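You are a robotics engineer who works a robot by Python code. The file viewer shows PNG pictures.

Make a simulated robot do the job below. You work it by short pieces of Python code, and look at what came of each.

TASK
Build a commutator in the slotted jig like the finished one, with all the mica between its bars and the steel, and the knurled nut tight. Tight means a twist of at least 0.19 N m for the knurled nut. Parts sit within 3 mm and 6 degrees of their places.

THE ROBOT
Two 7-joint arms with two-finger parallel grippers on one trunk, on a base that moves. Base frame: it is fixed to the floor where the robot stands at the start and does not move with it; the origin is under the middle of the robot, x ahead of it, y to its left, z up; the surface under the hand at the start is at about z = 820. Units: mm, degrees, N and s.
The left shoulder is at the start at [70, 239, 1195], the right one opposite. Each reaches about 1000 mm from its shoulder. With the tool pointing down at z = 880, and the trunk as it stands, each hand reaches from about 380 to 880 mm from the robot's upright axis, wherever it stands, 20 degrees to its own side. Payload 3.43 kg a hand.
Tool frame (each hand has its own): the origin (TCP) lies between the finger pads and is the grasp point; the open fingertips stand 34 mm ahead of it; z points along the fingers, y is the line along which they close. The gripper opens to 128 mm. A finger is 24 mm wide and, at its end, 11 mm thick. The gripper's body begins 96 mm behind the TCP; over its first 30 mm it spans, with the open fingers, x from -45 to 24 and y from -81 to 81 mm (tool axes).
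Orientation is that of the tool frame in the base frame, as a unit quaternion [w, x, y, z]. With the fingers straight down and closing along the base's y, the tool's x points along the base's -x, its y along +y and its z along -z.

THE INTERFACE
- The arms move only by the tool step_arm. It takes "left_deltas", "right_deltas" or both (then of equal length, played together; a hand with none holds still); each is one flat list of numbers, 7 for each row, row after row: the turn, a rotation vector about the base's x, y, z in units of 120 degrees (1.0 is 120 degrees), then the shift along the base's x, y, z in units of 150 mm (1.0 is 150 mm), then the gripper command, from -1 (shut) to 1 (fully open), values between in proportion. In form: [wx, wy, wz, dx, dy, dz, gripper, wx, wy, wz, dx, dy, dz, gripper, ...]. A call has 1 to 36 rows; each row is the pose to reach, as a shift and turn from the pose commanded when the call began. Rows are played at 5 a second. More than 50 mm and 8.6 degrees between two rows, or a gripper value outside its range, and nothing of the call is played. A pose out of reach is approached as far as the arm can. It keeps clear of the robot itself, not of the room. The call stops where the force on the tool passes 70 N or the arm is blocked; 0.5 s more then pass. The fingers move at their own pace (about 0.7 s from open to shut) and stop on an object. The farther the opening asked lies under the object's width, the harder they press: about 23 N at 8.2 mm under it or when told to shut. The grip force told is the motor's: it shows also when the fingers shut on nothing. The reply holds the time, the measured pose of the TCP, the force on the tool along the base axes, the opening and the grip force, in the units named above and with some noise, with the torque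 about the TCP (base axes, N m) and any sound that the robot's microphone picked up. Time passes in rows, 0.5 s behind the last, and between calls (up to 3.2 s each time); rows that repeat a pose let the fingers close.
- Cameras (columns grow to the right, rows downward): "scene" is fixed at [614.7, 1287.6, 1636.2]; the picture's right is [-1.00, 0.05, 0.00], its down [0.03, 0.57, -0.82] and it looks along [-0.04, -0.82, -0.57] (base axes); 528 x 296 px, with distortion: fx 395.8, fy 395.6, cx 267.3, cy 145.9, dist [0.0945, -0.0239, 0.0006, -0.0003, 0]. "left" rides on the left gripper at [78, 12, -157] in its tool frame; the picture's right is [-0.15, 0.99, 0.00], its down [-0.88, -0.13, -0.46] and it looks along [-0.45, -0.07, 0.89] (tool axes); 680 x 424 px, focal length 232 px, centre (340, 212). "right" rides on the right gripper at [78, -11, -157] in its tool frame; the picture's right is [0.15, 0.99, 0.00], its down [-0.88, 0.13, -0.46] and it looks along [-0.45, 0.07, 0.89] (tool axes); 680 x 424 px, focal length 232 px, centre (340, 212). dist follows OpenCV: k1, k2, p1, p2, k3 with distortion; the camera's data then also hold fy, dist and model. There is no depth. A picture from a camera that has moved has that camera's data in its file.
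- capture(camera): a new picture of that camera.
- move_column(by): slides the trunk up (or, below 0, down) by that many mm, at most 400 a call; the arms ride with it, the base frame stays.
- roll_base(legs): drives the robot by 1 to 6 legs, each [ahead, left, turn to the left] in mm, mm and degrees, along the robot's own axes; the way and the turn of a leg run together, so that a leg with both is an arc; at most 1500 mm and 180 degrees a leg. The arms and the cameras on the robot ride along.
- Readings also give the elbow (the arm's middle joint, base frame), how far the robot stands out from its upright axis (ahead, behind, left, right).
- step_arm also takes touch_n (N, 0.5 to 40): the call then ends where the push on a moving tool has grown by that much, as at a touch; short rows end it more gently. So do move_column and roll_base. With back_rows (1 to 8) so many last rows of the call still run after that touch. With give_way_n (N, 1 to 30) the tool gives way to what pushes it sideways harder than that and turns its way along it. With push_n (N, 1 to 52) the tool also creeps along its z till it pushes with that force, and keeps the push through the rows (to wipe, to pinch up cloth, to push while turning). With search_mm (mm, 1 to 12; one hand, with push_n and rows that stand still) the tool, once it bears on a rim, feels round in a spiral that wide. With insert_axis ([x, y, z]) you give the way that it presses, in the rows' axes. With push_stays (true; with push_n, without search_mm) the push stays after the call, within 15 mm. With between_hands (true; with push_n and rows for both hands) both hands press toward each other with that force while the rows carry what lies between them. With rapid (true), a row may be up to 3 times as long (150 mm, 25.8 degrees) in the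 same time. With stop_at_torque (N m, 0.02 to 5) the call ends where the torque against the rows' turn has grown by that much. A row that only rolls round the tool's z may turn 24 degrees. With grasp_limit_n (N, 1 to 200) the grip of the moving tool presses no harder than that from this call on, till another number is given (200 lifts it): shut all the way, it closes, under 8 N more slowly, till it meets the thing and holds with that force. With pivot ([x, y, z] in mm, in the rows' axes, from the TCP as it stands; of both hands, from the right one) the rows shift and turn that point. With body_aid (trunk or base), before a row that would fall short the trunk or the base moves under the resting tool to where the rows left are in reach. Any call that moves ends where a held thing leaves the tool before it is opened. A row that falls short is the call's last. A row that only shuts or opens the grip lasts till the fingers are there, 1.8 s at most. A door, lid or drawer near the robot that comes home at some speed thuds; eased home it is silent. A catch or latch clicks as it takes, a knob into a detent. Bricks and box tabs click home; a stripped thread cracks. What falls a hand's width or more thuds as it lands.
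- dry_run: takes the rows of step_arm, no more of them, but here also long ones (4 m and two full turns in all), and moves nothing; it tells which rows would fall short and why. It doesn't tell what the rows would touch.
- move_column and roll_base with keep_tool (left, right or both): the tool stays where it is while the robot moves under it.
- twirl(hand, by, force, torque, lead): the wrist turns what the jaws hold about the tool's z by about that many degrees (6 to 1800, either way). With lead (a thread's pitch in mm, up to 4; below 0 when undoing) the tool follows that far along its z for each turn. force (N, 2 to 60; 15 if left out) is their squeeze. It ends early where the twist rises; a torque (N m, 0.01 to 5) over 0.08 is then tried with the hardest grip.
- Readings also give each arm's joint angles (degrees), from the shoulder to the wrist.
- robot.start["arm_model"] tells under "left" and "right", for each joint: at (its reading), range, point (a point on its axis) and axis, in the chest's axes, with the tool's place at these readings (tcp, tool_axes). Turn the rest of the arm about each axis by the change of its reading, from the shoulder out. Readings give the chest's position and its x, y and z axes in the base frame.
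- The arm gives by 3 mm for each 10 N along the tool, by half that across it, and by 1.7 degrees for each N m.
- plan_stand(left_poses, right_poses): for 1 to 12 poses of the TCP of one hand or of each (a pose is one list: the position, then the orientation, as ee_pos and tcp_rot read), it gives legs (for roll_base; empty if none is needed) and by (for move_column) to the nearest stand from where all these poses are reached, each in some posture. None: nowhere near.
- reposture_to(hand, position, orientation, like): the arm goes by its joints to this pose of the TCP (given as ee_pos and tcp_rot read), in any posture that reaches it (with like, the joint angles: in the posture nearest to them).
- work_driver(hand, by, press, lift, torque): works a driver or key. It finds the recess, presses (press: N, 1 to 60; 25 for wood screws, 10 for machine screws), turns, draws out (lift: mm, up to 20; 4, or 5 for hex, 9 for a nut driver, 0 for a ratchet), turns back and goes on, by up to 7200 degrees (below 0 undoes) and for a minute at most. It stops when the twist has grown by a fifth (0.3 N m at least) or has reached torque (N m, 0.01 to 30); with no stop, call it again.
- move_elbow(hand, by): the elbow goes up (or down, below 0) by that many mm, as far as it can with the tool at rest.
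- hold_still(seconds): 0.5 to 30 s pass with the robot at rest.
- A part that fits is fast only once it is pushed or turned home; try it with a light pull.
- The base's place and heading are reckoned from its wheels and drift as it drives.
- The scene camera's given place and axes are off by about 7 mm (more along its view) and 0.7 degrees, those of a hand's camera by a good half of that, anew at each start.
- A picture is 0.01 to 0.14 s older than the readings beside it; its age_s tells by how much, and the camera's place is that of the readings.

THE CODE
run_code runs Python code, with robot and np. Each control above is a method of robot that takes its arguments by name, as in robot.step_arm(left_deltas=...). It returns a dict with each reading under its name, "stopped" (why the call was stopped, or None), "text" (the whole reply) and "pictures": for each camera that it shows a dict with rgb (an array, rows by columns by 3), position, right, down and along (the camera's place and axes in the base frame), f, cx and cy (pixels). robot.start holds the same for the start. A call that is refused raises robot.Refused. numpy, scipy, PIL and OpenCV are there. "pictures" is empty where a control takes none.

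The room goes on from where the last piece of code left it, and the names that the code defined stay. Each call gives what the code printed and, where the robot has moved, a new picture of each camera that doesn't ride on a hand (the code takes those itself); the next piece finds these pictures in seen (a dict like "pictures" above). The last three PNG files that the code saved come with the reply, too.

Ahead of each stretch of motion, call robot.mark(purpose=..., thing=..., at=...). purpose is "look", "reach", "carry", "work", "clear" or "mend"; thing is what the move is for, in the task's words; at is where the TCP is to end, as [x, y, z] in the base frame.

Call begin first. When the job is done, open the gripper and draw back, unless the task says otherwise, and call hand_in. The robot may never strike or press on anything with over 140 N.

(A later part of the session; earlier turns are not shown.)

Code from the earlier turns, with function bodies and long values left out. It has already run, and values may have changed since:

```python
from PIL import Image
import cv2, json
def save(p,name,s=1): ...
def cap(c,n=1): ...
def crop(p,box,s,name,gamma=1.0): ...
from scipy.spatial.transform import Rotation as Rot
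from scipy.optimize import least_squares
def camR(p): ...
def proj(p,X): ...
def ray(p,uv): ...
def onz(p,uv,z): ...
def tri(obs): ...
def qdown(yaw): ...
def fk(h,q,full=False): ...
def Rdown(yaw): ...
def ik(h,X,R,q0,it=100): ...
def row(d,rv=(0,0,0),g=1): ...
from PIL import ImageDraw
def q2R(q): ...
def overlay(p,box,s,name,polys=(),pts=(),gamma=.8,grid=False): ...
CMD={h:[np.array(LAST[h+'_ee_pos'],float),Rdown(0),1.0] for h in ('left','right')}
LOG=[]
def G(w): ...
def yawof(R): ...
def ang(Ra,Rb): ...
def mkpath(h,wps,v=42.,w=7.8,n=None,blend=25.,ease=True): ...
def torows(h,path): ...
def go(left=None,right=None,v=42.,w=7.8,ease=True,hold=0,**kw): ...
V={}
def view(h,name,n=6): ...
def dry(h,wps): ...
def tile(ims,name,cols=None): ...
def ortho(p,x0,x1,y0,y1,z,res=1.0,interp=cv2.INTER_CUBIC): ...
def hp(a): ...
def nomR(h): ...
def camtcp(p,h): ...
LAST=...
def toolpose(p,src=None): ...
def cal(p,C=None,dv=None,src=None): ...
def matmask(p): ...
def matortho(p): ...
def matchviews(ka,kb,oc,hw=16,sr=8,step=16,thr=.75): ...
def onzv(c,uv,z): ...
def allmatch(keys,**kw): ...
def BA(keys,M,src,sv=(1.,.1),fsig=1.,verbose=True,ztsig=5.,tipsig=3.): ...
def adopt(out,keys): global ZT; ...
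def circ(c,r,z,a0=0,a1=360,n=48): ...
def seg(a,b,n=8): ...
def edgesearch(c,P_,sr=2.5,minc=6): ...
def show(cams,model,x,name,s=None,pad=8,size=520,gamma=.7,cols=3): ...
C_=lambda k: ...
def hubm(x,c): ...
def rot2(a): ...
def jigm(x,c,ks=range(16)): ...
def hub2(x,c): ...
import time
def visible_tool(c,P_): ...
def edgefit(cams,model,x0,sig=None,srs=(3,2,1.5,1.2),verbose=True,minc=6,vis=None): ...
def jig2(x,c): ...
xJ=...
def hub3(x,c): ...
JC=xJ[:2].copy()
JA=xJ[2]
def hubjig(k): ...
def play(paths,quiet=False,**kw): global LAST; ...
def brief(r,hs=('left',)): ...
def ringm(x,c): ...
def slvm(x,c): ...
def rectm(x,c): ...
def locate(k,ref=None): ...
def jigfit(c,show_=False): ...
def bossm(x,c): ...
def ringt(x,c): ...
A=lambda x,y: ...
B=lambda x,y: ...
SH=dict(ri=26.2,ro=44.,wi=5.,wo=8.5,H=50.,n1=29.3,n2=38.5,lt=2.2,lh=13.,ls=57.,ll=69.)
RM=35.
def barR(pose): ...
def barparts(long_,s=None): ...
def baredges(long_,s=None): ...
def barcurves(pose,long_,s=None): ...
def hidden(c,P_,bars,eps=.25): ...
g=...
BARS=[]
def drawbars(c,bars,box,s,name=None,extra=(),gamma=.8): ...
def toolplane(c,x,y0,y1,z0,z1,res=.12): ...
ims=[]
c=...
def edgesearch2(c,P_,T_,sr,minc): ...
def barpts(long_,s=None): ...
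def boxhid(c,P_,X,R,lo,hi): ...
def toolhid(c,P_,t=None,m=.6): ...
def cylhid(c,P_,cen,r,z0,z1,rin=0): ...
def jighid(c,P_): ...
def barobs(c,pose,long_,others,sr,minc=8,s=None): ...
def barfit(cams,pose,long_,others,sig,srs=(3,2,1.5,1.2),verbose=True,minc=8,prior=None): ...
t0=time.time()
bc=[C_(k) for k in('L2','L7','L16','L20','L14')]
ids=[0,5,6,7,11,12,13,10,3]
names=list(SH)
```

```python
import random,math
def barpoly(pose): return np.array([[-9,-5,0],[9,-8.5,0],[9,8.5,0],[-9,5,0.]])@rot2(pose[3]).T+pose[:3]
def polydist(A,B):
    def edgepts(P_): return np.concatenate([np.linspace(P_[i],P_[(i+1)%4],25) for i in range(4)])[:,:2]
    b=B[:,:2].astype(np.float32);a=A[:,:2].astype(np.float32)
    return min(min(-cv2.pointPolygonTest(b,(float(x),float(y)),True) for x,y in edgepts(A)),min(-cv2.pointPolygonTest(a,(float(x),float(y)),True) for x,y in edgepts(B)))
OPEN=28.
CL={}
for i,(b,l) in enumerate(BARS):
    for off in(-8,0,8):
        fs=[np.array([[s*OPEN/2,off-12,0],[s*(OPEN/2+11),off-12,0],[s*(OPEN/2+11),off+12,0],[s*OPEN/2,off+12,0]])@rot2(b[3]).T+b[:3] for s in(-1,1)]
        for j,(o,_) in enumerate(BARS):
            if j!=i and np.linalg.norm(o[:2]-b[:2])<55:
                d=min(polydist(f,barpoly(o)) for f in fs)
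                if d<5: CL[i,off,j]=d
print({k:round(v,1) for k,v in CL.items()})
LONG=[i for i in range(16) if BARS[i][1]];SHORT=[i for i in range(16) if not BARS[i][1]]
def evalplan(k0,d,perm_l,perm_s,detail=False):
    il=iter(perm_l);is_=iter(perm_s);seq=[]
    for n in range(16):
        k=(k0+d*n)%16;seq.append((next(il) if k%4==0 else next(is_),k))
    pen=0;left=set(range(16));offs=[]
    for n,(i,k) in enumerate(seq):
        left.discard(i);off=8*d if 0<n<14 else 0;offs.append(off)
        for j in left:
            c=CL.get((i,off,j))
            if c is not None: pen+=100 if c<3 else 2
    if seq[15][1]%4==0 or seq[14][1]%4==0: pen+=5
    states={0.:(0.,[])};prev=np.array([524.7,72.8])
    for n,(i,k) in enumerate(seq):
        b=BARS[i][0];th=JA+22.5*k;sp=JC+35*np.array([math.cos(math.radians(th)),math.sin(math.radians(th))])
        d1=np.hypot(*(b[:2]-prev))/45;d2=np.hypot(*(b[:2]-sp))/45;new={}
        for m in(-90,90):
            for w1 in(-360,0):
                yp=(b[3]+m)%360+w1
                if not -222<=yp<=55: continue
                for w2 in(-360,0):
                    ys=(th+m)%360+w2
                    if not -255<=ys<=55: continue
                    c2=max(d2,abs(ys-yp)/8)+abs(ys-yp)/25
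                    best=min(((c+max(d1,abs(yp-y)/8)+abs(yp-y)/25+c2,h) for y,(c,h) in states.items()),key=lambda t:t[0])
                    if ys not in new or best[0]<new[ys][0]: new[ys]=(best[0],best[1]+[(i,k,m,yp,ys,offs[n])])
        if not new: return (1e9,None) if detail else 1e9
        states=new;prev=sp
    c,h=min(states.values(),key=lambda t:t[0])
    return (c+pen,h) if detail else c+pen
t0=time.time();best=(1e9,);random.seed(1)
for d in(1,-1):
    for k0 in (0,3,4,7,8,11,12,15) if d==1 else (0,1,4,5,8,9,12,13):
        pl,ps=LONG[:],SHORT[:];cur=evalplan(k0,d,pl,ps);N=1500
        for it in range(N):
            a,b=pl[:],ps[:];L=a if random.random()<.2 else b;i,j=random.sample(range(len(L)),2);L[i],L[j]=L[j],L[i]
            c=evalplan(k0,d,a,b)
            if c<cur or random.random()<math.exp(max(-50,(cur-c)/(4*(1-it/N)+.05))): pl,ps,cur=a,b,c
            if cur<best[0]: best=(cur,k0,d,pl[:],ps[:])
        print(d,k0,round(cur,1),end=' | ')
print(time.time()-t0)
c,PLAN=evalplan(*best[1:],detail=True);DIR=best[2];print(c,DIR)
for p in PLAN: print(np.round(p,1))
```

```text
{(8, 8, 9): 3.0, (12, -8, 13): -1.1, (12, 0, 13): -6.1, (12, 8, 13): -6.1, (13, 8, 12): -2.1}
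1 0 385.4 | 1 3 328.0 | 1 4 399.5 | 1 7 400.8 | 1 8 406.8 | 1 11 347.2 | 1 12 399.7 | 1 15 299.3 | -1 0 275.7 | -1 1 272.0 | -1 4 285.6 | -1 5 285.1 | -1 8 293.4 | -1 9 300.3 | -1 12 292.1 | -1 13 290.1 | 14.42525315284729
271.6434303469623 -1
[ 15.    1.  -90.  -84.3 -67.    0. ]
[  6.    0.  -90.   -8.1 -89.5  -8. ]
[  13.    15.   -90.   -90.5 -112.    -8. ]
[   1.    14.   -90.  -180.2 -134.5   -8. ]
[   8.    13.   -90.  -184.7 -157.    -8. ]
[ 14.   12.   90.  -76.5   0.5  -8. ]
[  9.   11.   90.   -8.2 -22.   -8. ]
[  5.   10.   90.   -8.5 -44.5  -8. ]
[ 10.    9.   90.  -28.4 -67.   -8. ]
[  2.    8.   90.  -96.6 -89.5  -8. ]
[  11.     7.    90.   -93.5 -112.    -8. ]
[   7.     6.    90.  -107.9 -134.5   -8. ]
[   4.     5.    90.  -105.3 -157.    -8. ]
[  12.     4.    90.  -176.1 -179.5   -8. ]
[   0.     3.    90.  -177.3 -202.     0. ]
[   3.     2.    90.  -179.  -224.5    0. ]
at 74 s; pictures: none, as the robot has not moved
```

```python
for rep in range(3):
  for k0 in(0,1,4,5):
    d=-1;pl,ps=LONG[:],SHORT[:];cur=evalplan(k0,d,pl,ps);N=4000
    for it in range(N):
        a,b=pl[:],ps[:];L=a if random.random()<.2 else b;i,j=random.sample(range(len(L)),2);L[i],L[j]=L[j],L[i]
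        c=evalplan(k0,d,a,b)
        if c<cur or random.random()<math.exp(max(-50,(cur-c)/(3*(1-it/N)+.05))): pl,ps,cur=a,b,c
        if cur<best[0]: best=(cur,k0,d,pl[:],ps[:])
c,PLAN=evalplan(*best[1:],detail=True);DIR=best[2];print(c,DIR)
for p in PLAN: print(np.round(p,1))
SH['H']=49.6;SH['lt']=2.45
ZSEAT=839.5
ONBOARD=set(range(16));PLACED={}
def play(paths,quiet=False,**kw):
    global LAST
    a={h+'_deltas':torows(h,p) for h,p in paths.items()}
    r=robot.step_arm(**a,**kw);LAST=r
    old={h:CMD[h][0].copy() for h in paths}
    for h,p in paths.items(): CMD[h]=[p[-1][0].copy(),p[-1][1].copy(),p[-1][2]]
    LOG.append((dict((h,(CMD[h][0].copy(),CMD[h][1].copy())) for h in CMD),{k:v for k,v in r.items() if k!='pictures'}))
    if not quiet or r['stopped']: brief(r,list(paths))
    if r['stopped'] or 'push_n' in kw or 'give_way_n' in kw:
        for h in paths:
            X=np.array(r[h+'_ee_pos'],float);Rm=q2R(r[h+'_tcp_rot'])
            if r['stopped'] and "on the row's line" in r['stopped']:
                pts=[old[h]]+[q[0] for q in paths[h]];D=np.concatenate([np.linspace(pts[i],pts[i+1],40) for i in range(len(pts)-1)])
                j=np.argmin((((D-X)*[.3,.3,1])**2).sum(1));CMD[h][0]=D[j].copy();CMD[h][1]=paths[h][j//40][1].copy();CMD[h][2]=paths[h][j//40][2]
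            else:
                CMD[h][0]=X
                if ang(Rm,CMD[h][1])>1 or (r['stopped'] and 'measured one' in r['stopped']): CMD[h][1]=Rm
    return r
def yawpath(y0,y1,p0,p1,g=None,v=46.):
    """waypoints along a straight line with the turn spread over it (turns over 150 degrees are split)"""
    n=max(1,int(np.ceil(abs(y1-y0)/120)));return [(p0+(p1-p0)*(j+1)/n,Rdown(y0+(y1-y0)*(j+1)/n),g,v) for j in range(n)]
YAW=0.
def gripz(n): return 20. if n<14 else 27.
def others(i): return [BARS[j] for j in ONBOARD if j!=i]
def to_bar(n,first=False):
    """open, rise, and travel to 12 mm over the next bar"""
    global YAW
    i,k,m,yp,ys,off=PLAN[n];b=BARS[i][0];p=CMD['left'][0].copy()
    tgt=b[:3]+rot2(b[3])@[0,off,0];tgt[2]=880+46
    robot.mark(purpose='clear',thing='mica sleeve' if first else 'bar',at=[float(p[0]),float(p[1]),962.])
    if CMD['left'][2]<-.9: go(left=[(p,None,G(62 if first else 25.5))],hold=1,quiet=True)
    robot.mark(purpose='reach',thing='bar',at=[float(tgt[0]),float(tgt[1]),880+gripz(n)])
    top=np.r_[p[:2],962];end=np.r_[tgt[:2],946];dirn=(end-top)/np.linalg.norm(end-top)
    wps=[(top-[0,0,8],None,None,32)]+[(top+dirn*12+[0,0,6],None,None,40)]+yawpath(YAW,yp,top+dirn*12+[0,0,6],end-dirn*8,G(OPEN))+[(tgt,None,None,22)]
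    r=go(left=wps,w=8.2);YAW=yp
    view('left','P%d'%n,4);c=locate('P%d'%n)
    x=barfit([c],b,BARS[i][1],others(i),[2,2,.15,2],srs=(3,2,1.3,1.2))
    print('bar',i,'moved',x-b);HOV[n]=(c,x);return r
HOV={}
def boxat(c,P_,hw=45,hh=45):
    u,v=proj(c,P_)[0];return np.array([int(u-hw),int(v-hh),int(u+hw),int(v+hh)])
def showpick(n,name='a.png'):
    c,x=HOV[n];i=PLAN[n][0];return drawbars(c,[(x,BARS[i][1])]+others(i),boxat(c,x[:3]-[0,0,15],55,50),7,name)
CMD['left'][0]=np.array([523.7,71.5,882.3])
to_bar(0,True);showpick(0);view('right','R16');crop(V['R16'],(470,140,650,290),5,'b.png',.7)
```

```text
271.6434303469623 -1
[ 15.    1.  -90.  -84.3 -67.    0. ]
[  6.    0.  -90.   -8.1 -89.5  -8. ]
[  13.    15.   -90.   -90.5 -112.    -8. ]
[   1.    14.   -90.  -180.2 -134.5   -8. ]
[   8.    13.   -90.  -184.7 -157.    -8. ]
[ 14.   12.   90.  -76.5   0.5  -8. ]
[  9.   11.   90.   -8.2 -22.   -8. ]
[  5.   10.   90.   -8.5 -44.5  -8. ]
[ 10.    9.   90.  -28.4 -67.   -8. ]
[  2.    8.   90.  -96.6 -89.5  -8. ]
[  11.     7.    90.   -93.5 -112.    -8. ]
[   7.     6.    90.  -107.9 -134.5   -8. ]
[   4.     5.    90.  -105.3 -157.    -8. ]
[  12.     4.    90.  -176.1 -179.5   -8. ]
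[   0.     3.    90.  -177.3 -202.     0. ]
[   3.     2.    90.  -179.  -224.5    0. ]
left t 79.4 pos [569.7, 523.5, 925.0] err [-1.6  0.3 -1. ] yaw -84.4 rerr [ 0.49  0.02 -0.14] F [0.6, -0.4, 0.1] T [-0.02, -0.03, 0.01] w 28.8 gf 0.0 q [ 86  64 -91 119  86 -87 -29]
P0 n 55 dv [ 1.47  1.05  0.31 -0.02  0.07 -0.02] true-cmd [-0.13  1.35 -0.69]
[571.33 523.55 879.98   5.88] sd [0.05 0.14 0.15 0.42] med 0.12 n 72
bar 15 moved [0.03 0.35 0.02 0.15]
at 79 s; pictures: scene, a.png, b.png
```

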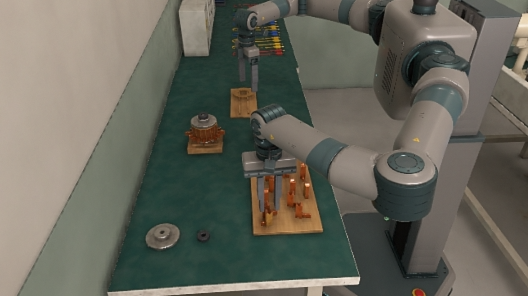

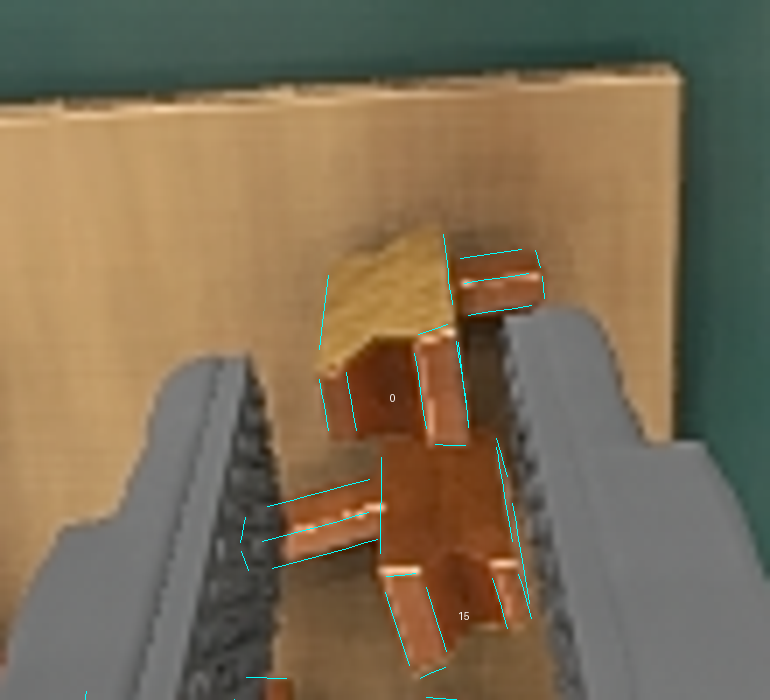

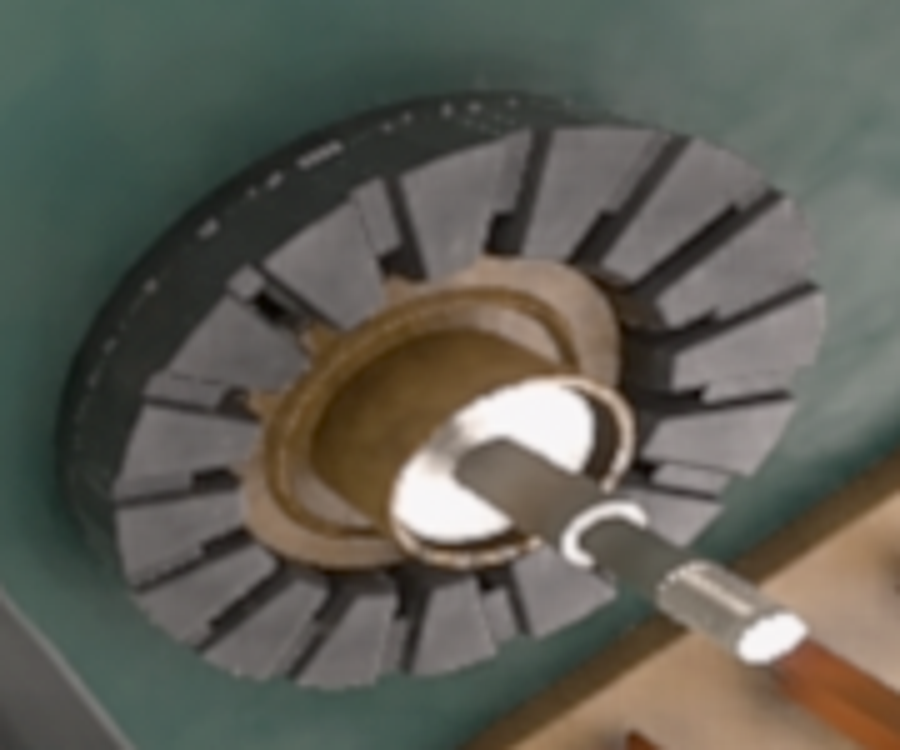

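```python
INH={};ATJ={}
def grasp(n,lim=20):
    i,k,m,yp,ys,off=PLAN[n];c,x=HOV[n]
    want=x[:3]+rot2(x[3])@[0,off,0];want[2]=880+gripz(n)
    p=CMD['left'][0]+(want-c['X']);dy=(x[3]+m-yawof(c['R'])+180)%360-180
    R=rot2(np.clip(dy,-3,3))@CMD['left'][1];p0=CMD['left'][0];g=CMD['left'][2]
    path=[(np.r_[p[:2],p0[2]+(p[2]-p0[2])*s],R,g) for s in(.25,.65,.92,1,1)]+[(p,R,-1.)]*2
    r=play({'left':path},grasp_limit_n=lim)
    INH[n]=(rot2(x[3]+m).T@(x[:3]-want),-m)
    assert 16<r['left_width']<19.5,'grip width'
    return r
def slotpose(k,dr=0,dt=0,dz=0,J=None):
    J=xJ if J is None else J
    th=J[2]+22.5*k;return np.r_[np.r_[J[:2],ZSEAT+SH['H']+J[3]-850+dz]+rot2(th)@[RM+dr,dt,0],th]
def tcpfor(n,pose):
    off=PLAN[n][5];return pose[:3]+rot2(pose[3])@[0,off,gripz(n)]
BIAS=np.zeros(3)
def to_slot(n,dr=2.5,dt=2.5,dz=16.):
    global YAW
    i,k,m,yp,ys,off=PLAN[n];p=CMD['left'][0].copy();ex=gripz(n)-20
    robot.mark(purpose='carry',thing='bar',at=[float(v) for v in tcpfor(n,slotpose(k))])
    hov=tcpfor(n,slotpose(k,dr,dt*DIR,dz))-BIAS;pre=tcpfor(n,slotpose(k,dr+3,dt*DIR*2.2,58))-BIAS
    a=p+[0,0,58];dirn=np.r_[(pre-a)[:2],0];dirn/=np.linalg.norm(dirn)
    a2=a+dirn*10+[0,0,16];b2=pre-dirn*10+[0,0,14]
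    # pass the stud at its side, or over it
    D=np.linspace(a2,b2,60);dist=np.linalg.norm(D[:,:2]-JC,axis=1);j=dist.argmin()
    wps=[(p+[0,0,12],None,None,14),(a,None,None,32),(a2,None,None,40)]
    if dist[j]<36 and j<59:
        b2=pre-dirn*10+[0,0,36];mid=np.r_[D[np.argmax(dist<70),:2],1004+ex];f=np.linalg.norm(mid-a2)/(np.linalg.norm(mid-a2)+np.linalg.norm(b2-mid));ym=YAW+(ys-YAW)*f
        wps+=yawpath(YAW,ym,a2,mid)+yawpath(ym,ys,mid,b2,v=36)
    else: wps+=yawpath(YAW,ys,a2,b2)
    wps+=[(pre,None,None,22),(hov,None,None,18)]
    r=go(left=wps,w=8.2);YAW=ys
    return look_slot(n,'S%d'%n)
def jigpts(x,c):
    E=jig2(x,c);return np.concatenate(E),np.concatenate([np.gradient(e,axis=0)/np.linalg.norm(np.gradient(e,axis=0),axis=1)[:,None] for e in E])
def jigfit2(c,bars,verbose=True):
    P0,T0=jigpts(xJ,c);O=np.r_[xJ[:2],0];x=np.zeros(4);tf=lambda x:(P0-O)@rot2(x[2]).T+O+[x[0],x[1],x[3]]
    vis=~toolhid(c,P0,m=1.2)&~hidden(c,P0,bars,-.8)&~cylhid(c,P0,JC,26,820,865)&~cylhid(c,P0,JC,8,820,923)
    for sr in(2,1.3,1):
        a,nr,ok=edgesearch2(c,tf(x),T0,sr,3);ok&=vis
        def res(x):
            r=((proj(c,tf(x))-a)*nr).sum(1)[ok]/.3;return np.r_[r/(1+(r/1.5)**2)**.35,x/[1.,1.,.1,.3]]
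        s=least_squares(res,x);x=s.x
    if verbose: print('jig shift',x,'n',ok.sum(),'med %.2f'%(np.median(abs(s.fun))*.3))
    J=xJ.copy();J[:4]+=x;return J
def relslot(pose,k,J):
    s=slotpose(k,J=J);d=rot2(s[3]).T@(pose[:3]-s[:3]);out=np.r_[d,(pose[3]-s[3]+180)%360-180]
    if len(pose)>4:
        foot=rot2(s[3]).T@(pose[:3]+barR(pose)@[0,0,-SH['H']]-s[:3]+[0,0,SH['H']]);out=np.r_[out,pose[4:],foot]
    return out
def heldguess(n,c):
    i,k,m,yp,ys,off=PLAN[n];ph=yawof(c['R'])-m
    Rb=c['R']@Rdown(m).T;e=Rot.from_matrix(rot2(ph).T@Rb).as_rotvec()
    return np.r_[c['X']-Rb@[0,off,gripz(n)],ph,np.degrees(e[:2])]
def look_slot(n,name):
    i,k,m,yp,ys,off=PLAN[n];view('left',name,4);c=locate(name);g=heldguess(n,c)
    pl=list(PLACED.values());J=jigfit2(c,pl+[(g,BARS[i][1])])
    x=barfit([c],g,BARS[i][1],pl,[.3,.3,.3,.3,.5,.5] if 0 else [1,1,.4,.4,.6,.6],srs=(2.5,1.5,1.2),minc=6)
    print('in hand off by',rot2(g[3]).T@(x[:3]-g[:3]),x[3:]-g[3:]);print('bar vs slot (dr,dt,dz,yaw,tilts,foot)',relslot(x,k,J))
    ATJ[n]=(c,J,x);return c
def showslot(n,name='a.png',s=6):
    c,J,x=ATJ[n];i=PLAN[n][0];return drawbars(c,[(x,BARS[i][1])]+list(PLACED.values()),boxat(c,np.r_[(JC+x[:2])/2,865],85,70),s,name,extra=jig2(J,c),gamma=.6)
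CMD['left'][1]=Rot.from_rotvec(np.radians([.38,.15,-.12])).as_matrix()@CMD['left'][1]
grasp(0);view('left','G0');to_slot(0);showslot(0)
```

```text
left t 81.3 pos [571.3, 521.7, 899.5] err [-0.17 -0.49 -1.19] yaw -84.5 rerr [-0.23  0.02 -0.33] F [0.0, 0.2, 0.6] T [-0.02, 0.02, 0.02] w 17.8 gf 20.2 q [ 83  63 -91 118  84 -85 -29]
left t 85.6 pos [559.7, 84.9, 925.5] err [-0.47 -0.24  0.43] yaw -67.0 rerr [ 0.03 -0.16 -0.03] F [0.7, 0.5, -1.2] T [0.0, 0.0, 0.01] w 17.8 gf 19.7 q [ 87   6 -92 102  86 -88  29]
S0 n 43 dv [ 0.24  0.64 -0.53  0.05 -0.11 -0.06] true-cmd [-0.23  0.39 -0.1 ]
jig shift [-0.3  -0.1  -0.04 -0.58] n 236 med 0.19
[559.75  85.59 905.09  22.99  -0.07  -0.88] sd [0.13 0.24 0.38 0.37 0.3  0.21] med 0.13 n 30
in hand off by [-0.25  0.19  0.11] [-0.12  0.12 -0.59]
bar vs slot (dr,dt,dz,yaw,tilts,foot) [ 2.61 -1.91 16.59  0.01 -0.07 -0.88  3.37 -1.97 16.6 ]
at 86 s; pictures: scene, a.png
```

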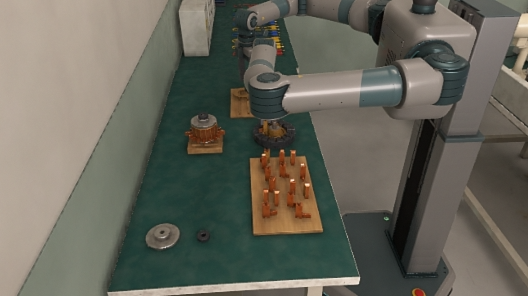

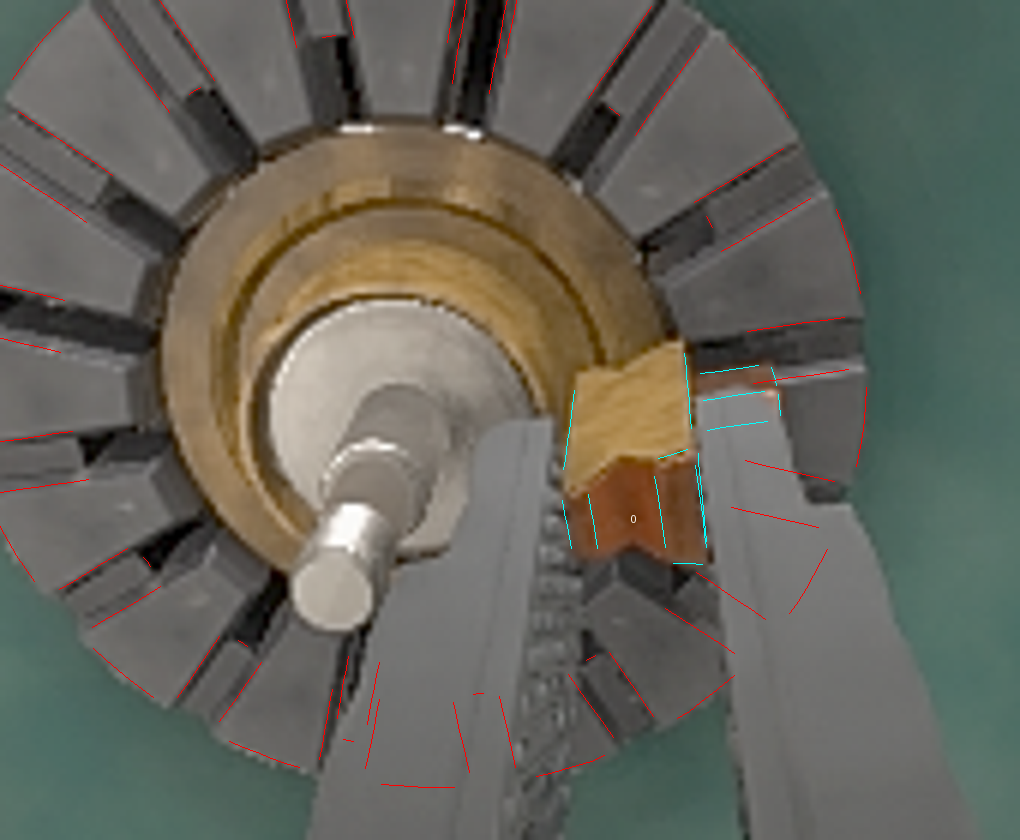

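```python
_be=baredges
def baredges(long_,s=None):
    s=s or SH;E=_be(long_,s);w=lambda r:s['wi']+(s['wo']-s['wi'])*(r-s['ri'])/(s['ro']-s['ri']);H=s['H'];nm=(s['n1']+s['n2'])/2
    P=lambda r,g,z:np.array([r-RM,g*w(r),z])
    def add(a,b,n): t=np.linspace(.2,.8,n)[:,None];E.append(a*(1-t)+b*t)
    for g in(-1,1):
        add(P(s['ri'],g,0),P(s['n1'],g,0),2);add(P(s['n1'],g,0),P(nm,g,-5.3),4);add(P(s['n2'],g,0),P(nm,g,-5.3),4)
        add(P(s['ri'],g,-H),P(s['n1'],g,-H),2);add(P(s['n2'],g,-H),P(s['ro'],g,-H),3)
    return E
def look_slot(n,name,new=True):
    i,k,m,yp,ys,off=PLAN[n]
    if new: view('left',name,4);locate(name)
    c=C_(name);g=heldguess(n,c)
    pl=list(PLACED.values());J=jigfit2(c,pl+[(g,BARS[i][1])])
    x=barfit([c],g,BARS[i][1],pl,[.7,.7,.3,.25,.4,.12],srs=(2.5,1.5,1.2),minc=6)
    print('in hand off by',rot2(g[3]).T@(x[:3]-g[:3]),x[3:]-g[3:]);print('bar vs slot (dr,dt,dz,yaw,tilts,foot)',relslot(x,k,J))
    ATJ[n]=(c,J,x);return c
look_slot(0,'S0',False)
def setdown(n,dr=.2,dt=.15,depth=None,tn=3.5):
    i,k,m,yp,ys,off=PLAN[n];c,J,x=ATJ[n];rel=relslot(x,k,J);th=slotpose(k,J=J)[3]
    foot=(rel[6:8]*2+rel[:2])/3;d=rot2(th)@[dr-foot[0],dt*DIR-foot[1],0];p=CMD['left'][0]+d
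    R=rot2(np.clip(-rel[3],-1.5,1.5))@CMD['left'][1];dz=rel[2];depth=dz+3 if depth is None else depth
    zs=[.5,1.5,4]+list(np.arange(8,depth,4.))+[depth]
    path=[(p-[0,0,z]-(d*.3 if j==0 else 0),R,-1.) for j,z in enumerate(zs)]
    r=play({'left':path},touch_n=tn)
    name='D%d'%n;c=look_slot(n,name);rel=relslot(ATJ[n][2],k,ATJ[n][1]);return rel
rel=setdown(0);showslot(0)
```

```text
jig shift [-0.3  -0.1  -0.04 -0.58] n 236 med 0.19
[559.85  85.8  905.12  22.86  -0.05  -0.47] sd [0.08 0.13 0.28 0.22 0.16 0.1 ] med 0.17 n 57
in hand off by [-0.08  0.34  0.14] [-0.25  0.14 -0.18]
bar vs slot (dr,dt,dz,yaw,tilts,foot) [ 2.78 -1.76 16.63 -0.13 -0.05 -0.47  3.18 -1.81 16.63]
left t 87.4 pos [556.8, 85.3, 916.9] err [-0.11 -0.24 11.45] yaw -67.0 rerr [-0.06 -0.1  -0.15] F [0.7, -0.9, 0.1] T [-0.02, 0.01, -0.02] w 17.8 gf 20.4 q [ 86   6 -93 103  85 -88  30]
  > stopped in row 6 (left hand): the force on the tool changed by as much as was asked; the commanded pose now lies on the row's line, as far along as the tool got
D0 n 46 dv [ 0.44  0.97 -0.77  0.01 -0.07 -0.02] true-cmd [ 0.34  0.73 -0.73]
jig shift [-0.39 -0.13 -0.08 -0.42] n 238 med 0.20
[557.24  86.59 896.28  22.99   0.14  -0.36] sd [0.09 0.13 0.28 0.23 0.18 0.11] med 0.21 n 52
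in hand off by [0.04 0.31 0.14] [-0.1   0.17 -0.12]
bar vs slot (dr,dt,dz,yaw,tilts,foot) [ 0.78  0.    7.62  0.05  0.14 -0.36  1.1   0.13  7.63]
at 87 s; pictures: scene, a.png
```

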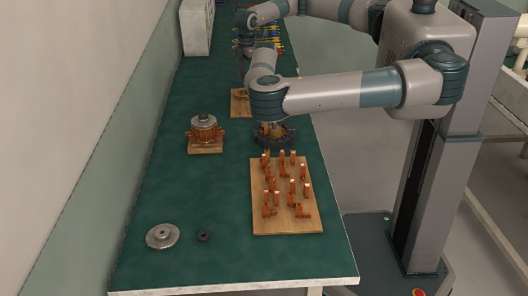

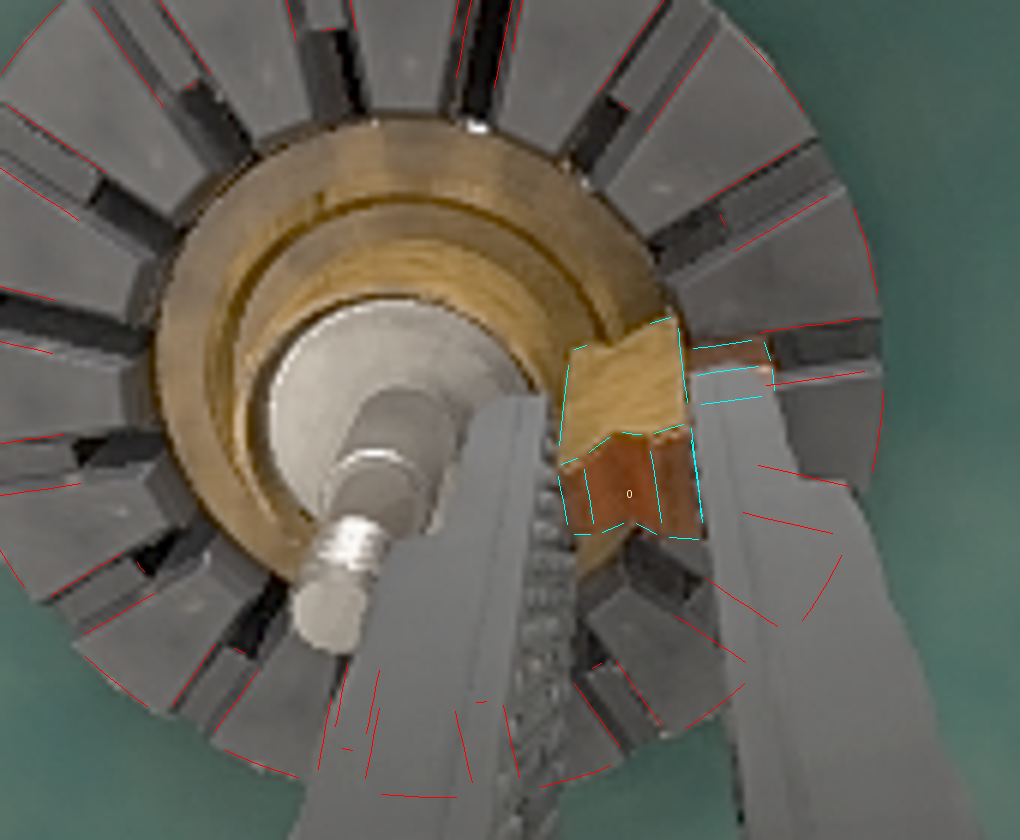

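```python
p=CMD['left'][0].copy();th=slotpose(1)[3];d=rot2(th)@[-1.3,0,0];R=CMD['left'][1]
path=[(p+d*.6+[0,0,.6],R,-1.),(p+d+[0,0,.4],R,-1.)]+[(p+d-[0,0,z],R,-1.) for z in(1,4,8,11)]
r=play({'left':path},touch_n=3.5)
look_slot(0,'D0b');showslot(0)
```

```text
left t 89.3 pos [555.9, 86.4, 909.7] err [0.19 1.37 3.83] yaw -67.0 rerr [-0.06 -0.1  -0.15] F [0.4, -0.8, -1.2] T [-0.04, 0.04, -0.04] w 17.8 gf 19.9 q [ 86   6 -93 103  85 -87  30]
  > stopped in row 6 (left hand): the force on the tool changed by as much as was asked; the commanded pose now lies on the row's line, as far along as the tool got
D0b n 44 dv [ 0.06 -0.63 -0.55 -0.01 -0.06 -0.06] true-cmd [ 0.24  0.74 -0.54]
jig shift [-0.25 -0.12 -0.09 -0.2 ] n 237 med 0.20
[555.79  86.   889.23  22.92  -0.09  -0.32] sd [0.09 0.13 0.29 0.23 0.17 0.11] med 0.21 n 49
in hand off by [-0.13  0.34  0.08] [-0.16  0.08 -0.13]
bar vs slot (dr,dt,dz,yaw,tilts,foot) [-0.92  0.08  0.36 -0.02 -0.09 -0.32 -0.64  0.    0.36]
at 89 s; pictures: scene, a.png
```

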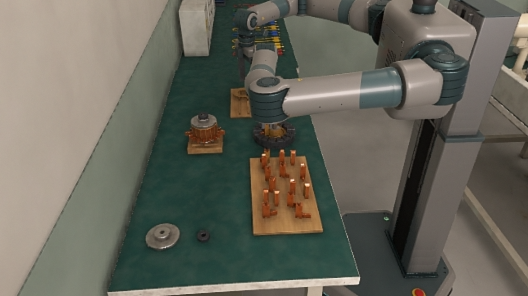

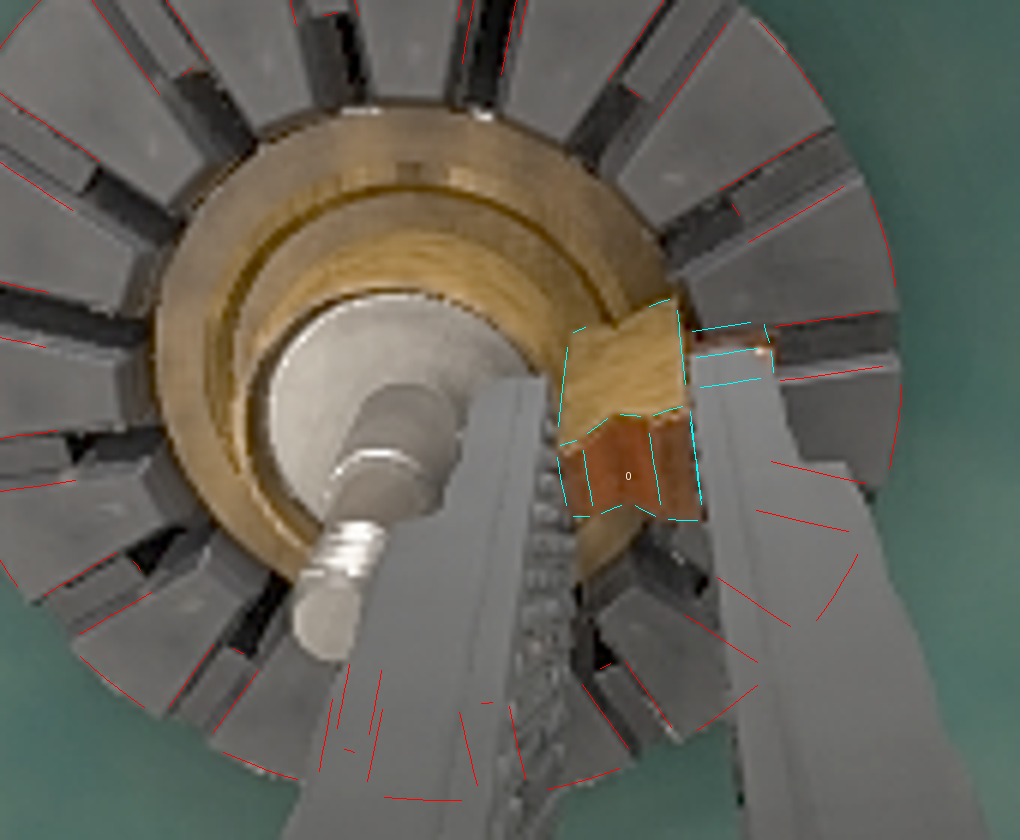

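```python
def placed(n):
    i,k=PLAN[n][:2];c,J,x=ATJ[n];rel=relslot(x,k,J);s=slotpose(k,rel[0],rel[1]);PLACED[k]=(np.r_[s,0,0],BARS[i][1])
def grasp(n,lim=20):
    i,k,m,yp,ys,off=PLAN[n];c,x=HOV[n]
    want=x[:3]+rot2(x[3])@[0,off,0];want[2]=880+gripz(n)
    p=CMD['left'][0]+(want-c['X']);dy=(x[3]+m-yawof(c['R'])+180)%360-180
    R=rot2(np.clip(dy,-3,3))@CMD['left'][1];p0=CMD['left'][0];g=CMD['left'][2]
    path=[(np.r_[p[:2],p0[2]+(p[2]-p0[2])*s],R,g) for s in(.25,.65,.92,1,1)]+[(p,R,-1.)]*2
    r=play({'left':path},grasp_limit_n=lim);ONBOARD.discard(i)
    assert 16<r['left_width']<19.5,'grip width'
    return r
ONBOARD.discard(15)
def checkright(name='b.png',fit=None):
    view('right','RR',4)
    if 'RRdv' not in globals(): locate('RR');globals()['RRdv']=(V['RR']['dv'],V['RR']['X'])
    V['RR']['dv']=RRdv[0].copy();V['RR']['X']=RRdv[1];c=C_('RR');J=jigfit2(c,list(PLACED.values()),False)
    sh=lambda p:np.r_[p[:3]+np.r_[J[:2]-xJ[:2],J[3]-xJ[3]],p[3:]]
    return drawbars(c,[(sh(p),l) for p,l in PLACED.values()],np.array([480,150,660,300]),5,name,gamma=.7)
placed(0);to_bar(1);showpick(1);checkright()
```

```text
left t 93.0 pos [519.8, 247.0, 927.3] err [-0.22  0.52  1.3 ] yaw -8.1 rerr [ 0.09 -0.35 -0.05] F [0.5, 0.7, -0.1] T [-0.01, -0.01, -0.04] w 26.4 gf 0.1 q [ 86  29 -91 125  84 -90  88]
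P1 n 55 dv [ 0.95 -0.14 -0.11 -0.08  0.05 -0.03] true-cmd [0.73 0.38 1.19]
[512.12 247.78 879.9   81.69] sd [0.08 0.05 0.15 0.22] med 0.19 n 109
bar 6 moved [ 0.02  0.17 -0.   -0.22]
RR n 95 dv [-0.13  1.39 -1.07  0.   -0.05 -0.01] true-cmd [1.97 1.29 0.53]
at 93 s; pictures: scene, a.png, b.png
```

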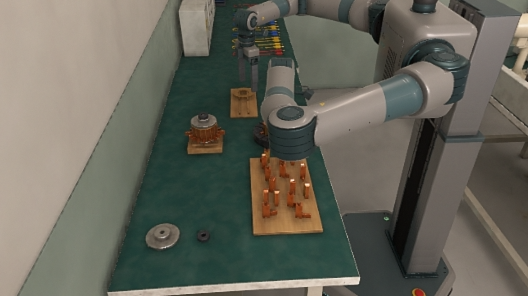

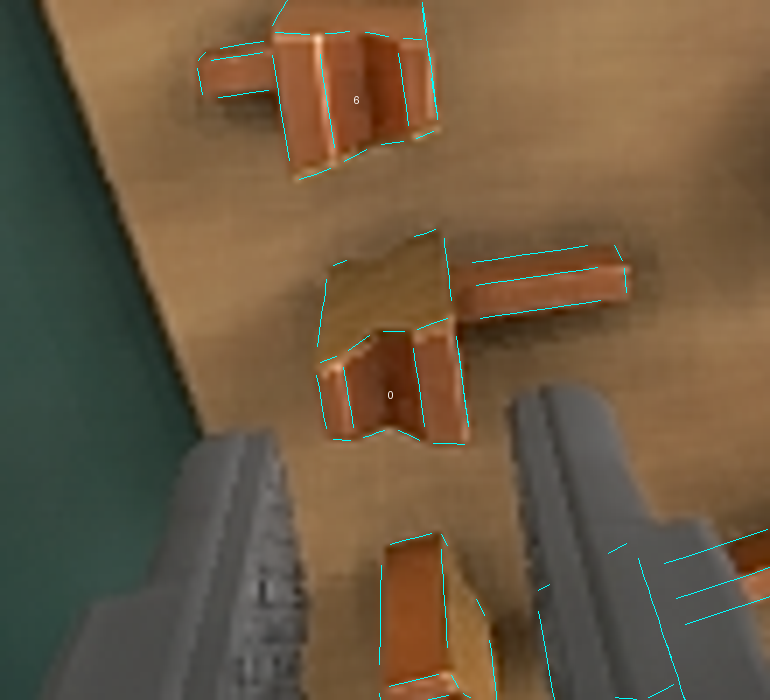

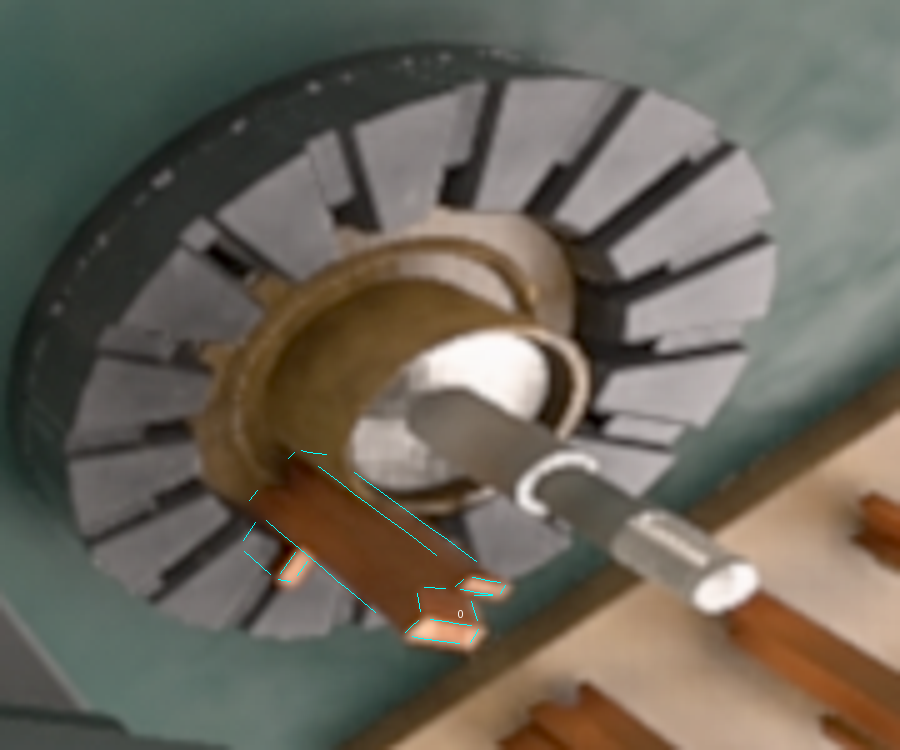

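```python
OPEN=27.
def to_bar(n):
    """open, rise, and travel to 12 mm over the next bar"""
    global YAW
    i,k,m,yp,ys,off=PLAN[n];b=BARS[i][0];p=CMD['left'][0].copy()
    tgt=b[:3]+rot2(b[3])@[0,off,0];tgt[2]=880+46
    robot.mark(purpose='clear',thing='bar',at=[float(p[0]),float(p[1]),962.])
    if CMD['left'][2]<-.9: go(left=[(p,None,G(OPEN))],hold=1,quiet=True)
    robot.mark(purpose='reach',thing='bar',at=[float(tgt[0]),float(tgt[1]),880+gripz(n)])
    top=np.r_[p[:2],962];end=np.r_[tgt[:2],946];dirn=(end-top)/np.linalg.norm(end-top)
    wps=[(p+[0,0,14],None,None,16),(top-[0,0,6],None,None,34)]+[(top+dirn*12+[0,0,8],None,None,40)]+yawpath(YAW,yp,top+dirn*12+[0,0,8],end-dirn*8,G(OPEN))+[(tgt,None,None,22)]
    r=go(left=wps,w=8.2);YAW=yp
    view('left','P%d'%n,4);c=locate('P%d'%n)
    x=barfit([c],b,BARS[i][1],others(i),[2,2,.15,2],srs=(3,2,1.3,1.2))
    print('bar',i,'moved',x-b);HOV[n]=(c,x);return r
def neigh(n):
    """refit the bar set last, in the present picture"""
    c,J,x=ATJ[n];k=PLAN[n-1][1];pose,l=PLACED[k];d=np.r_[J[:2]-xJ[:2],J[3]-xJ[3],0,0,0]
    y=barfit([c],pose+d,l,[(x,BARS[PLAN[n][0]][1])]+[v for kk,v in PLACED.items() if kk!=k],[1,1,.1,1.5,.7,.7],srs=(2,1.3,1.2),minc=6,verbose=False)
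    print('neighbour',k,relslot(y,k,J),'n',barfit.n,'med %.2f'%barfit.med);return y
grasp(1);to_slot(1);neigh(1);showslot(1)
```

```text
left t 95.1 pos [519.0, 247.2, 899.6] err [-0.3   0.96  0.79] yaw -8.4 rerr [ 0.21 -0.25 -0.02] F [0.2, 1.5, -0.5] T [-0.03, 0.04, -0.02] w 17.8 gf 18.9 q [ 83  28 -93 124  81 -88  88]
left t 99.2 pos [562.8, 61.3, 925.5] err [ 0.52 -1.32  0.43] yaw -89.5 rerr [ 0.   -0.32 -0.04] F [-0.2, 0.2, -0.7] T [0.02, 0.02, 0.0] w 17.8 gf 19.4 q [ 87   3 -92  99  86 -89   6]
S1 n 70 dv [ 0.55  1.34  0.49  0.04  0.06 -0.05] true-cmd [1.07 0.02 0.91]
jig shift [-0.07 -0.12 -0.11 -0.14] n 230 med 0.17
[563.22  69.53 906.33   0.48   0.49  -0.45] sd [0.06 0.12 0.28 0.2  0.16 0.1 ] med 0.17 n 73
in hand off by [-0.19 -1.14  0.34] [-0.14  0.42 -0.07]
bar vs slot (dr,dt,dz,yaw,tilts,foot) [ 3.58 -3.41 17.41  0.06  0.49 -0.45  3.98 -2.99 17.41]
neighbour 1 [-1.44 -0.33  0.   -1.1   0.42 -0.83 -0.71  0.01  0.01] n 96 med 0.17
at 99 s; pictures: scene, a.png
```

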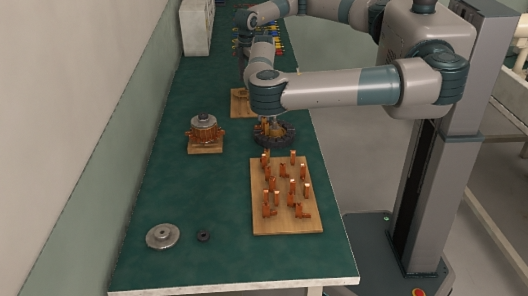

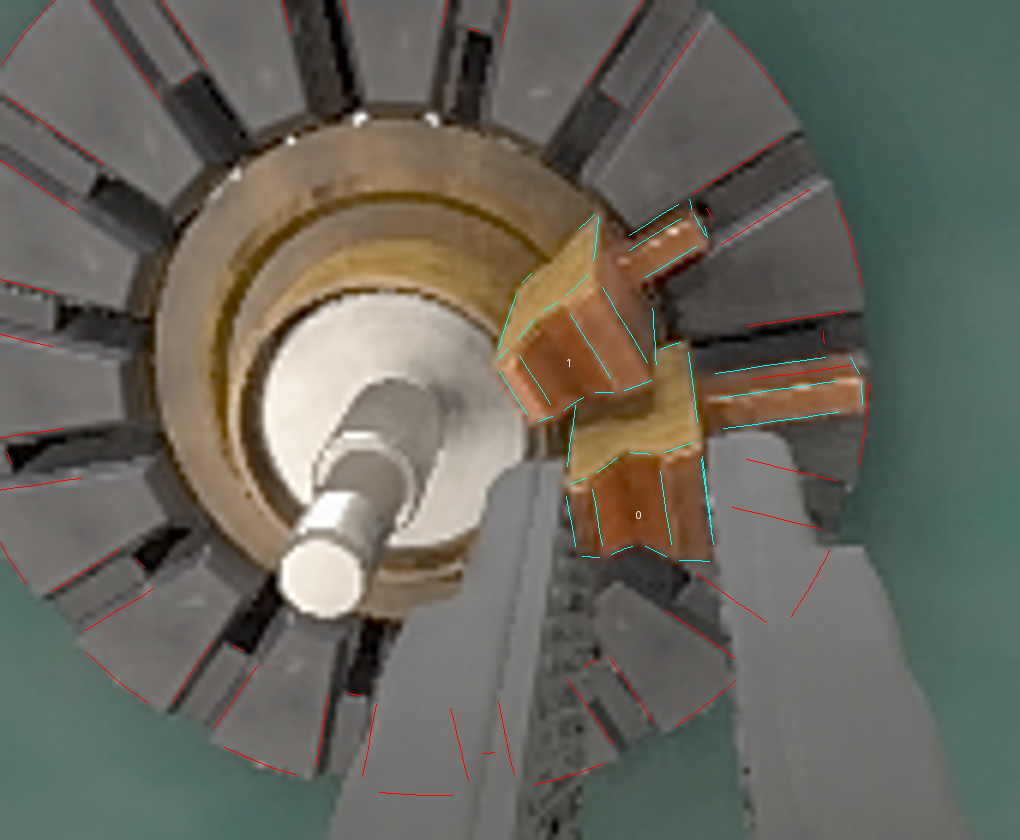

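```python
rel=setdown(1,dr=-.1,dt=.4);neigh(1);showslot(1)
```

```text
left t 101.4 pos [560.2, 65.3, 909.6] err [ 1.89 -0.02  4.93] yaw -89.5 rerr [ 0.   -0.32  0.02] F [-0.1, -1.1, -0.7] T [-0.03, 0.03, 0.0] w 17.8 gf 19.0 q [ 85   4 -92 100  84 -88   7]
  > stopped in row 8 (left hand): the force on the tool changed by as much as was asked; the commanded pose now lies on the row's line, as far along as the tool got
D1 n 66 dv [-0.9   0.83 -0.5   0.01  0.07  0.05] true-cmd [ 0.99  0.81 -0.49]
jig shift [-0.03  0.01 -0.07 -0.11] n 227 med 0.19
[559.19  73.32 889.33   0.48  -0.22  -0.36] sd [0.06 0.15 0.29 0.21 0.25 0.11] med 0.17 n 51
in hand off by [-0.12 -0.78  0.24] [-0.16 -0.15 -0.1 ]
bar vs slot (dr,dt,dz,yaw,tilts,foot) [-0.46  0.26  0.37  0.02 -0.22 -0.36 -0.15  0.07  0.37]
neighbour 1 [-1.25 -0.09  0.01 -0.93  0.61 -0.62 -0.71  0.42  0.02] n 78 med 0.19
at 101 s; pictures: scene, a.png
```

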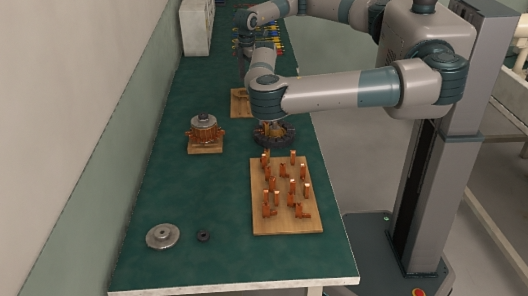

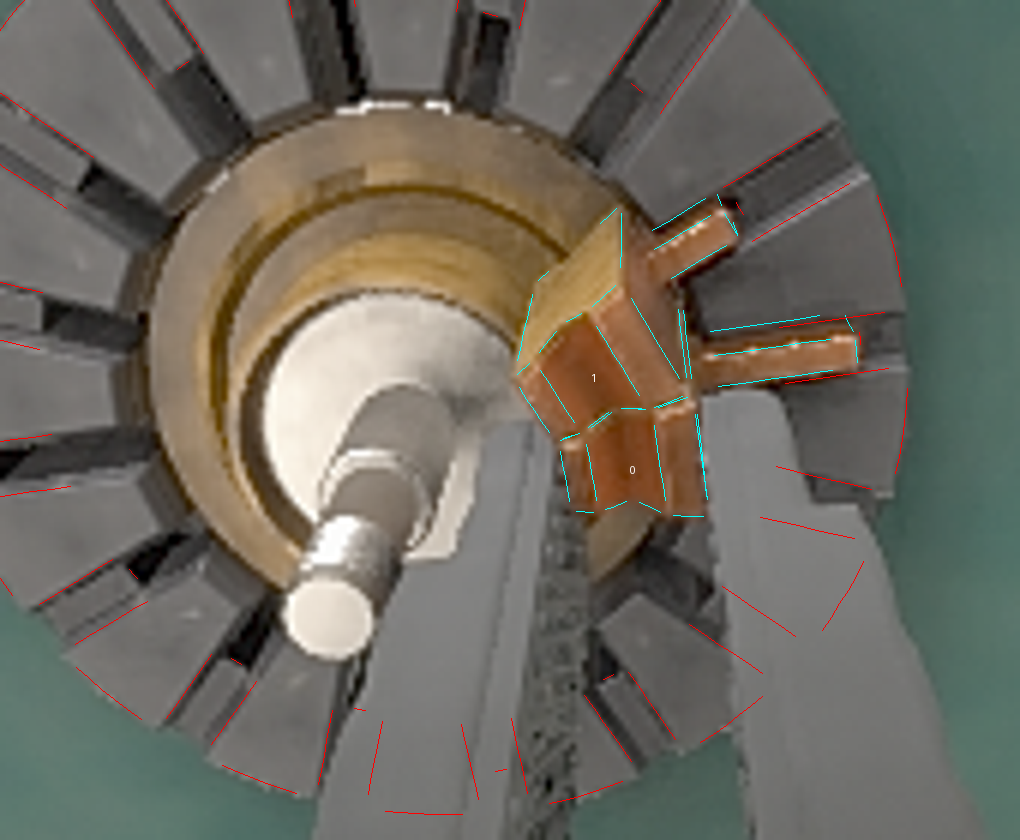

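```python
PLAN=[tuple(p[:5])+((8.7*DIR if p[5] else 0),) if n>=2 else p for n,p in enumerate(PLAN)]
def cycle(n,dr=-.1,dt=.25):
    placed(n-1);to_bar(n);i=PLAN[n][0];c,x=HOV[n];d=x-BARS[i][0]
    assert np.abs(d[:2]).max()<1.5 and abs(d[3])<3 and barfit.n>40,'bar not where expected'
    assert np.linalg.norm((c['X']-CMD['left'][0])[:2])<3.5
    grasp(n);to_slot(n)
    c,J,x=ATJ[n];g=heldguess(n,c);e=rot2(g[3]).T@(x[:3]-g[:3])
    assert barfit.n>25 and np.abs(e).max()<2 and abs(x[4])<1.5,'bar sits oddly in the hand'
    y=neigh(n);rel=relslot(y,PLAN[n-1][1],J)
    assert np.abs(rel[:2]).max()<2,'neighbour off'
    rel=setdown(n,dr=dr,dt=dt);neigh(n)
    assert rel[2]<1.2,'not seated'
    return rel
try: cycle(2)
finally: showpick(2,'b.png');showslot(2)
```

```text
left t 104.3 pos [561.6, 231.9, 925.6] err [ 0.16  1.73 -0.4 ] yaw -90.5 rerr [-0.33 -0.32 -0.01] F [0.1, 1.4, 0.4] T [0.0, 0.01, -0.02] w 27.0 gf 0.0 q [ 86  26 -91 117  85 -89   0]
P2 n 27 dv [ 1.35 -0.57  0.74  0.02  0.    0.04] true-cmd [1.5  1.17 0.34]
[561.29 239.02 879.96  -0.94] sd [0.05 0.09 0.15 0.34] med 0.24 n 92
bar 13 moved [-0.23  0.16  0.02 -0.46]
left t 106.8 pos [559.1, 230.2, 901.4] err [-0.54  1.04  1.74] yaw -91.0 rerr [ 0.16 -0.16 -0.04] F [0.2, 0.0, 1.8] T [-0.02, 0.02, -0.03] w 17.7 gf 19.2 q [ 83  26 -92 116  82 -88   0]
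left t 110.0 pos [555.0, 48.6, 925.7] err [-0.27  0.24  0.63] yaw -112.0 rerr [-0.13 -0.22 -0.04] F [0.1, 0.3, -1.3] T [-0.04, 0.0, 0.0] w 17.7 gf 19.0 q [ 86   2 -91  98  86 -89 -15]
S2 n 102 dv [ 1.34  0.35 -1.47  0.06 -0.01  0.01] true-cmd [ 1.07  0.59 -0.84]
jig shift [-0.09 -0.25 -0.06 -0.14] n 237 med 0.16
[559.6   56.96 904.48 -21.99   0.14  -0.36] sd [0.08 0.12 0.28 0.22 0.17 0.1 ] med 0.23 n 69
in hand off by [-0.   -0.08  0.23] [-0.12  0.04 -0.22]
bar vs slot (dr,dt,dz,yaw,tilts,foot) [ 3.29 -1.29 15.55  0.04  0.14 -0.36  3.6  -1.18 15.55]
neighbour 0 [-0.73  0.    0.01 -0.91  0.34 -0.94  0.09  0.28  0.02] n 78 med 0.24
left t 112.0 pos [553.0, 50.2, 910.7] err [ 0.71 -0.4   4.17] yaw -112.0 rerr [-0.1  -0.06  0.  ] F [-0.3, 0.0, 0.5] T [0.01, 0.03, -0.01] w 17.7 gf 18.6 q [ 86   2 -93  99  85 -88 -15]
  > stopped in row 7 (left hand): the force on the tool changed by as much as was asked; the commanded pose now lies on the row's line, as far along as the tool got
D2 n 91 dv [ 0.44  0.71 -0.61  0.1   0.01  0.02] true-cmd [ 1.14  0.3  -0.62]
jig shift [-0.14 -0.27 -0.07 -0.22] n 232 med 0.19
[556.75  59.   890.16 -21.88   0.01  -0.24] sd [0.08 0.11 0.29 0.22 0.19 0.11] med 0.23 n 58
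in hand off by [ 0.02 -0.02  0.04] [-0.02 -0.16 -0.12]
bar vs slot (dr,dt,dz,yaw,tilts,foot) [-0.07 -0.43  1.3   0.17  0.01 -0.24  0.14 -0.42  1.3 ]
neighbour 0 [-0.63 -0.01 -0.   -0.22 -0.19 -1.39  0.58 -0.17  0.01] n 77 med 0.21
Traceback (most recent call last):
  File "code62", line 15, in <module>
    try: cycle(2)
         ~~~~~^^^
  File "code62", line 13, in cycle
    assert rel[2]<1.2,'not seated'
           ^^^^^^^^^^
AssertionError: not seated
at 112 s; pictures: scene, b.png, a.png
```

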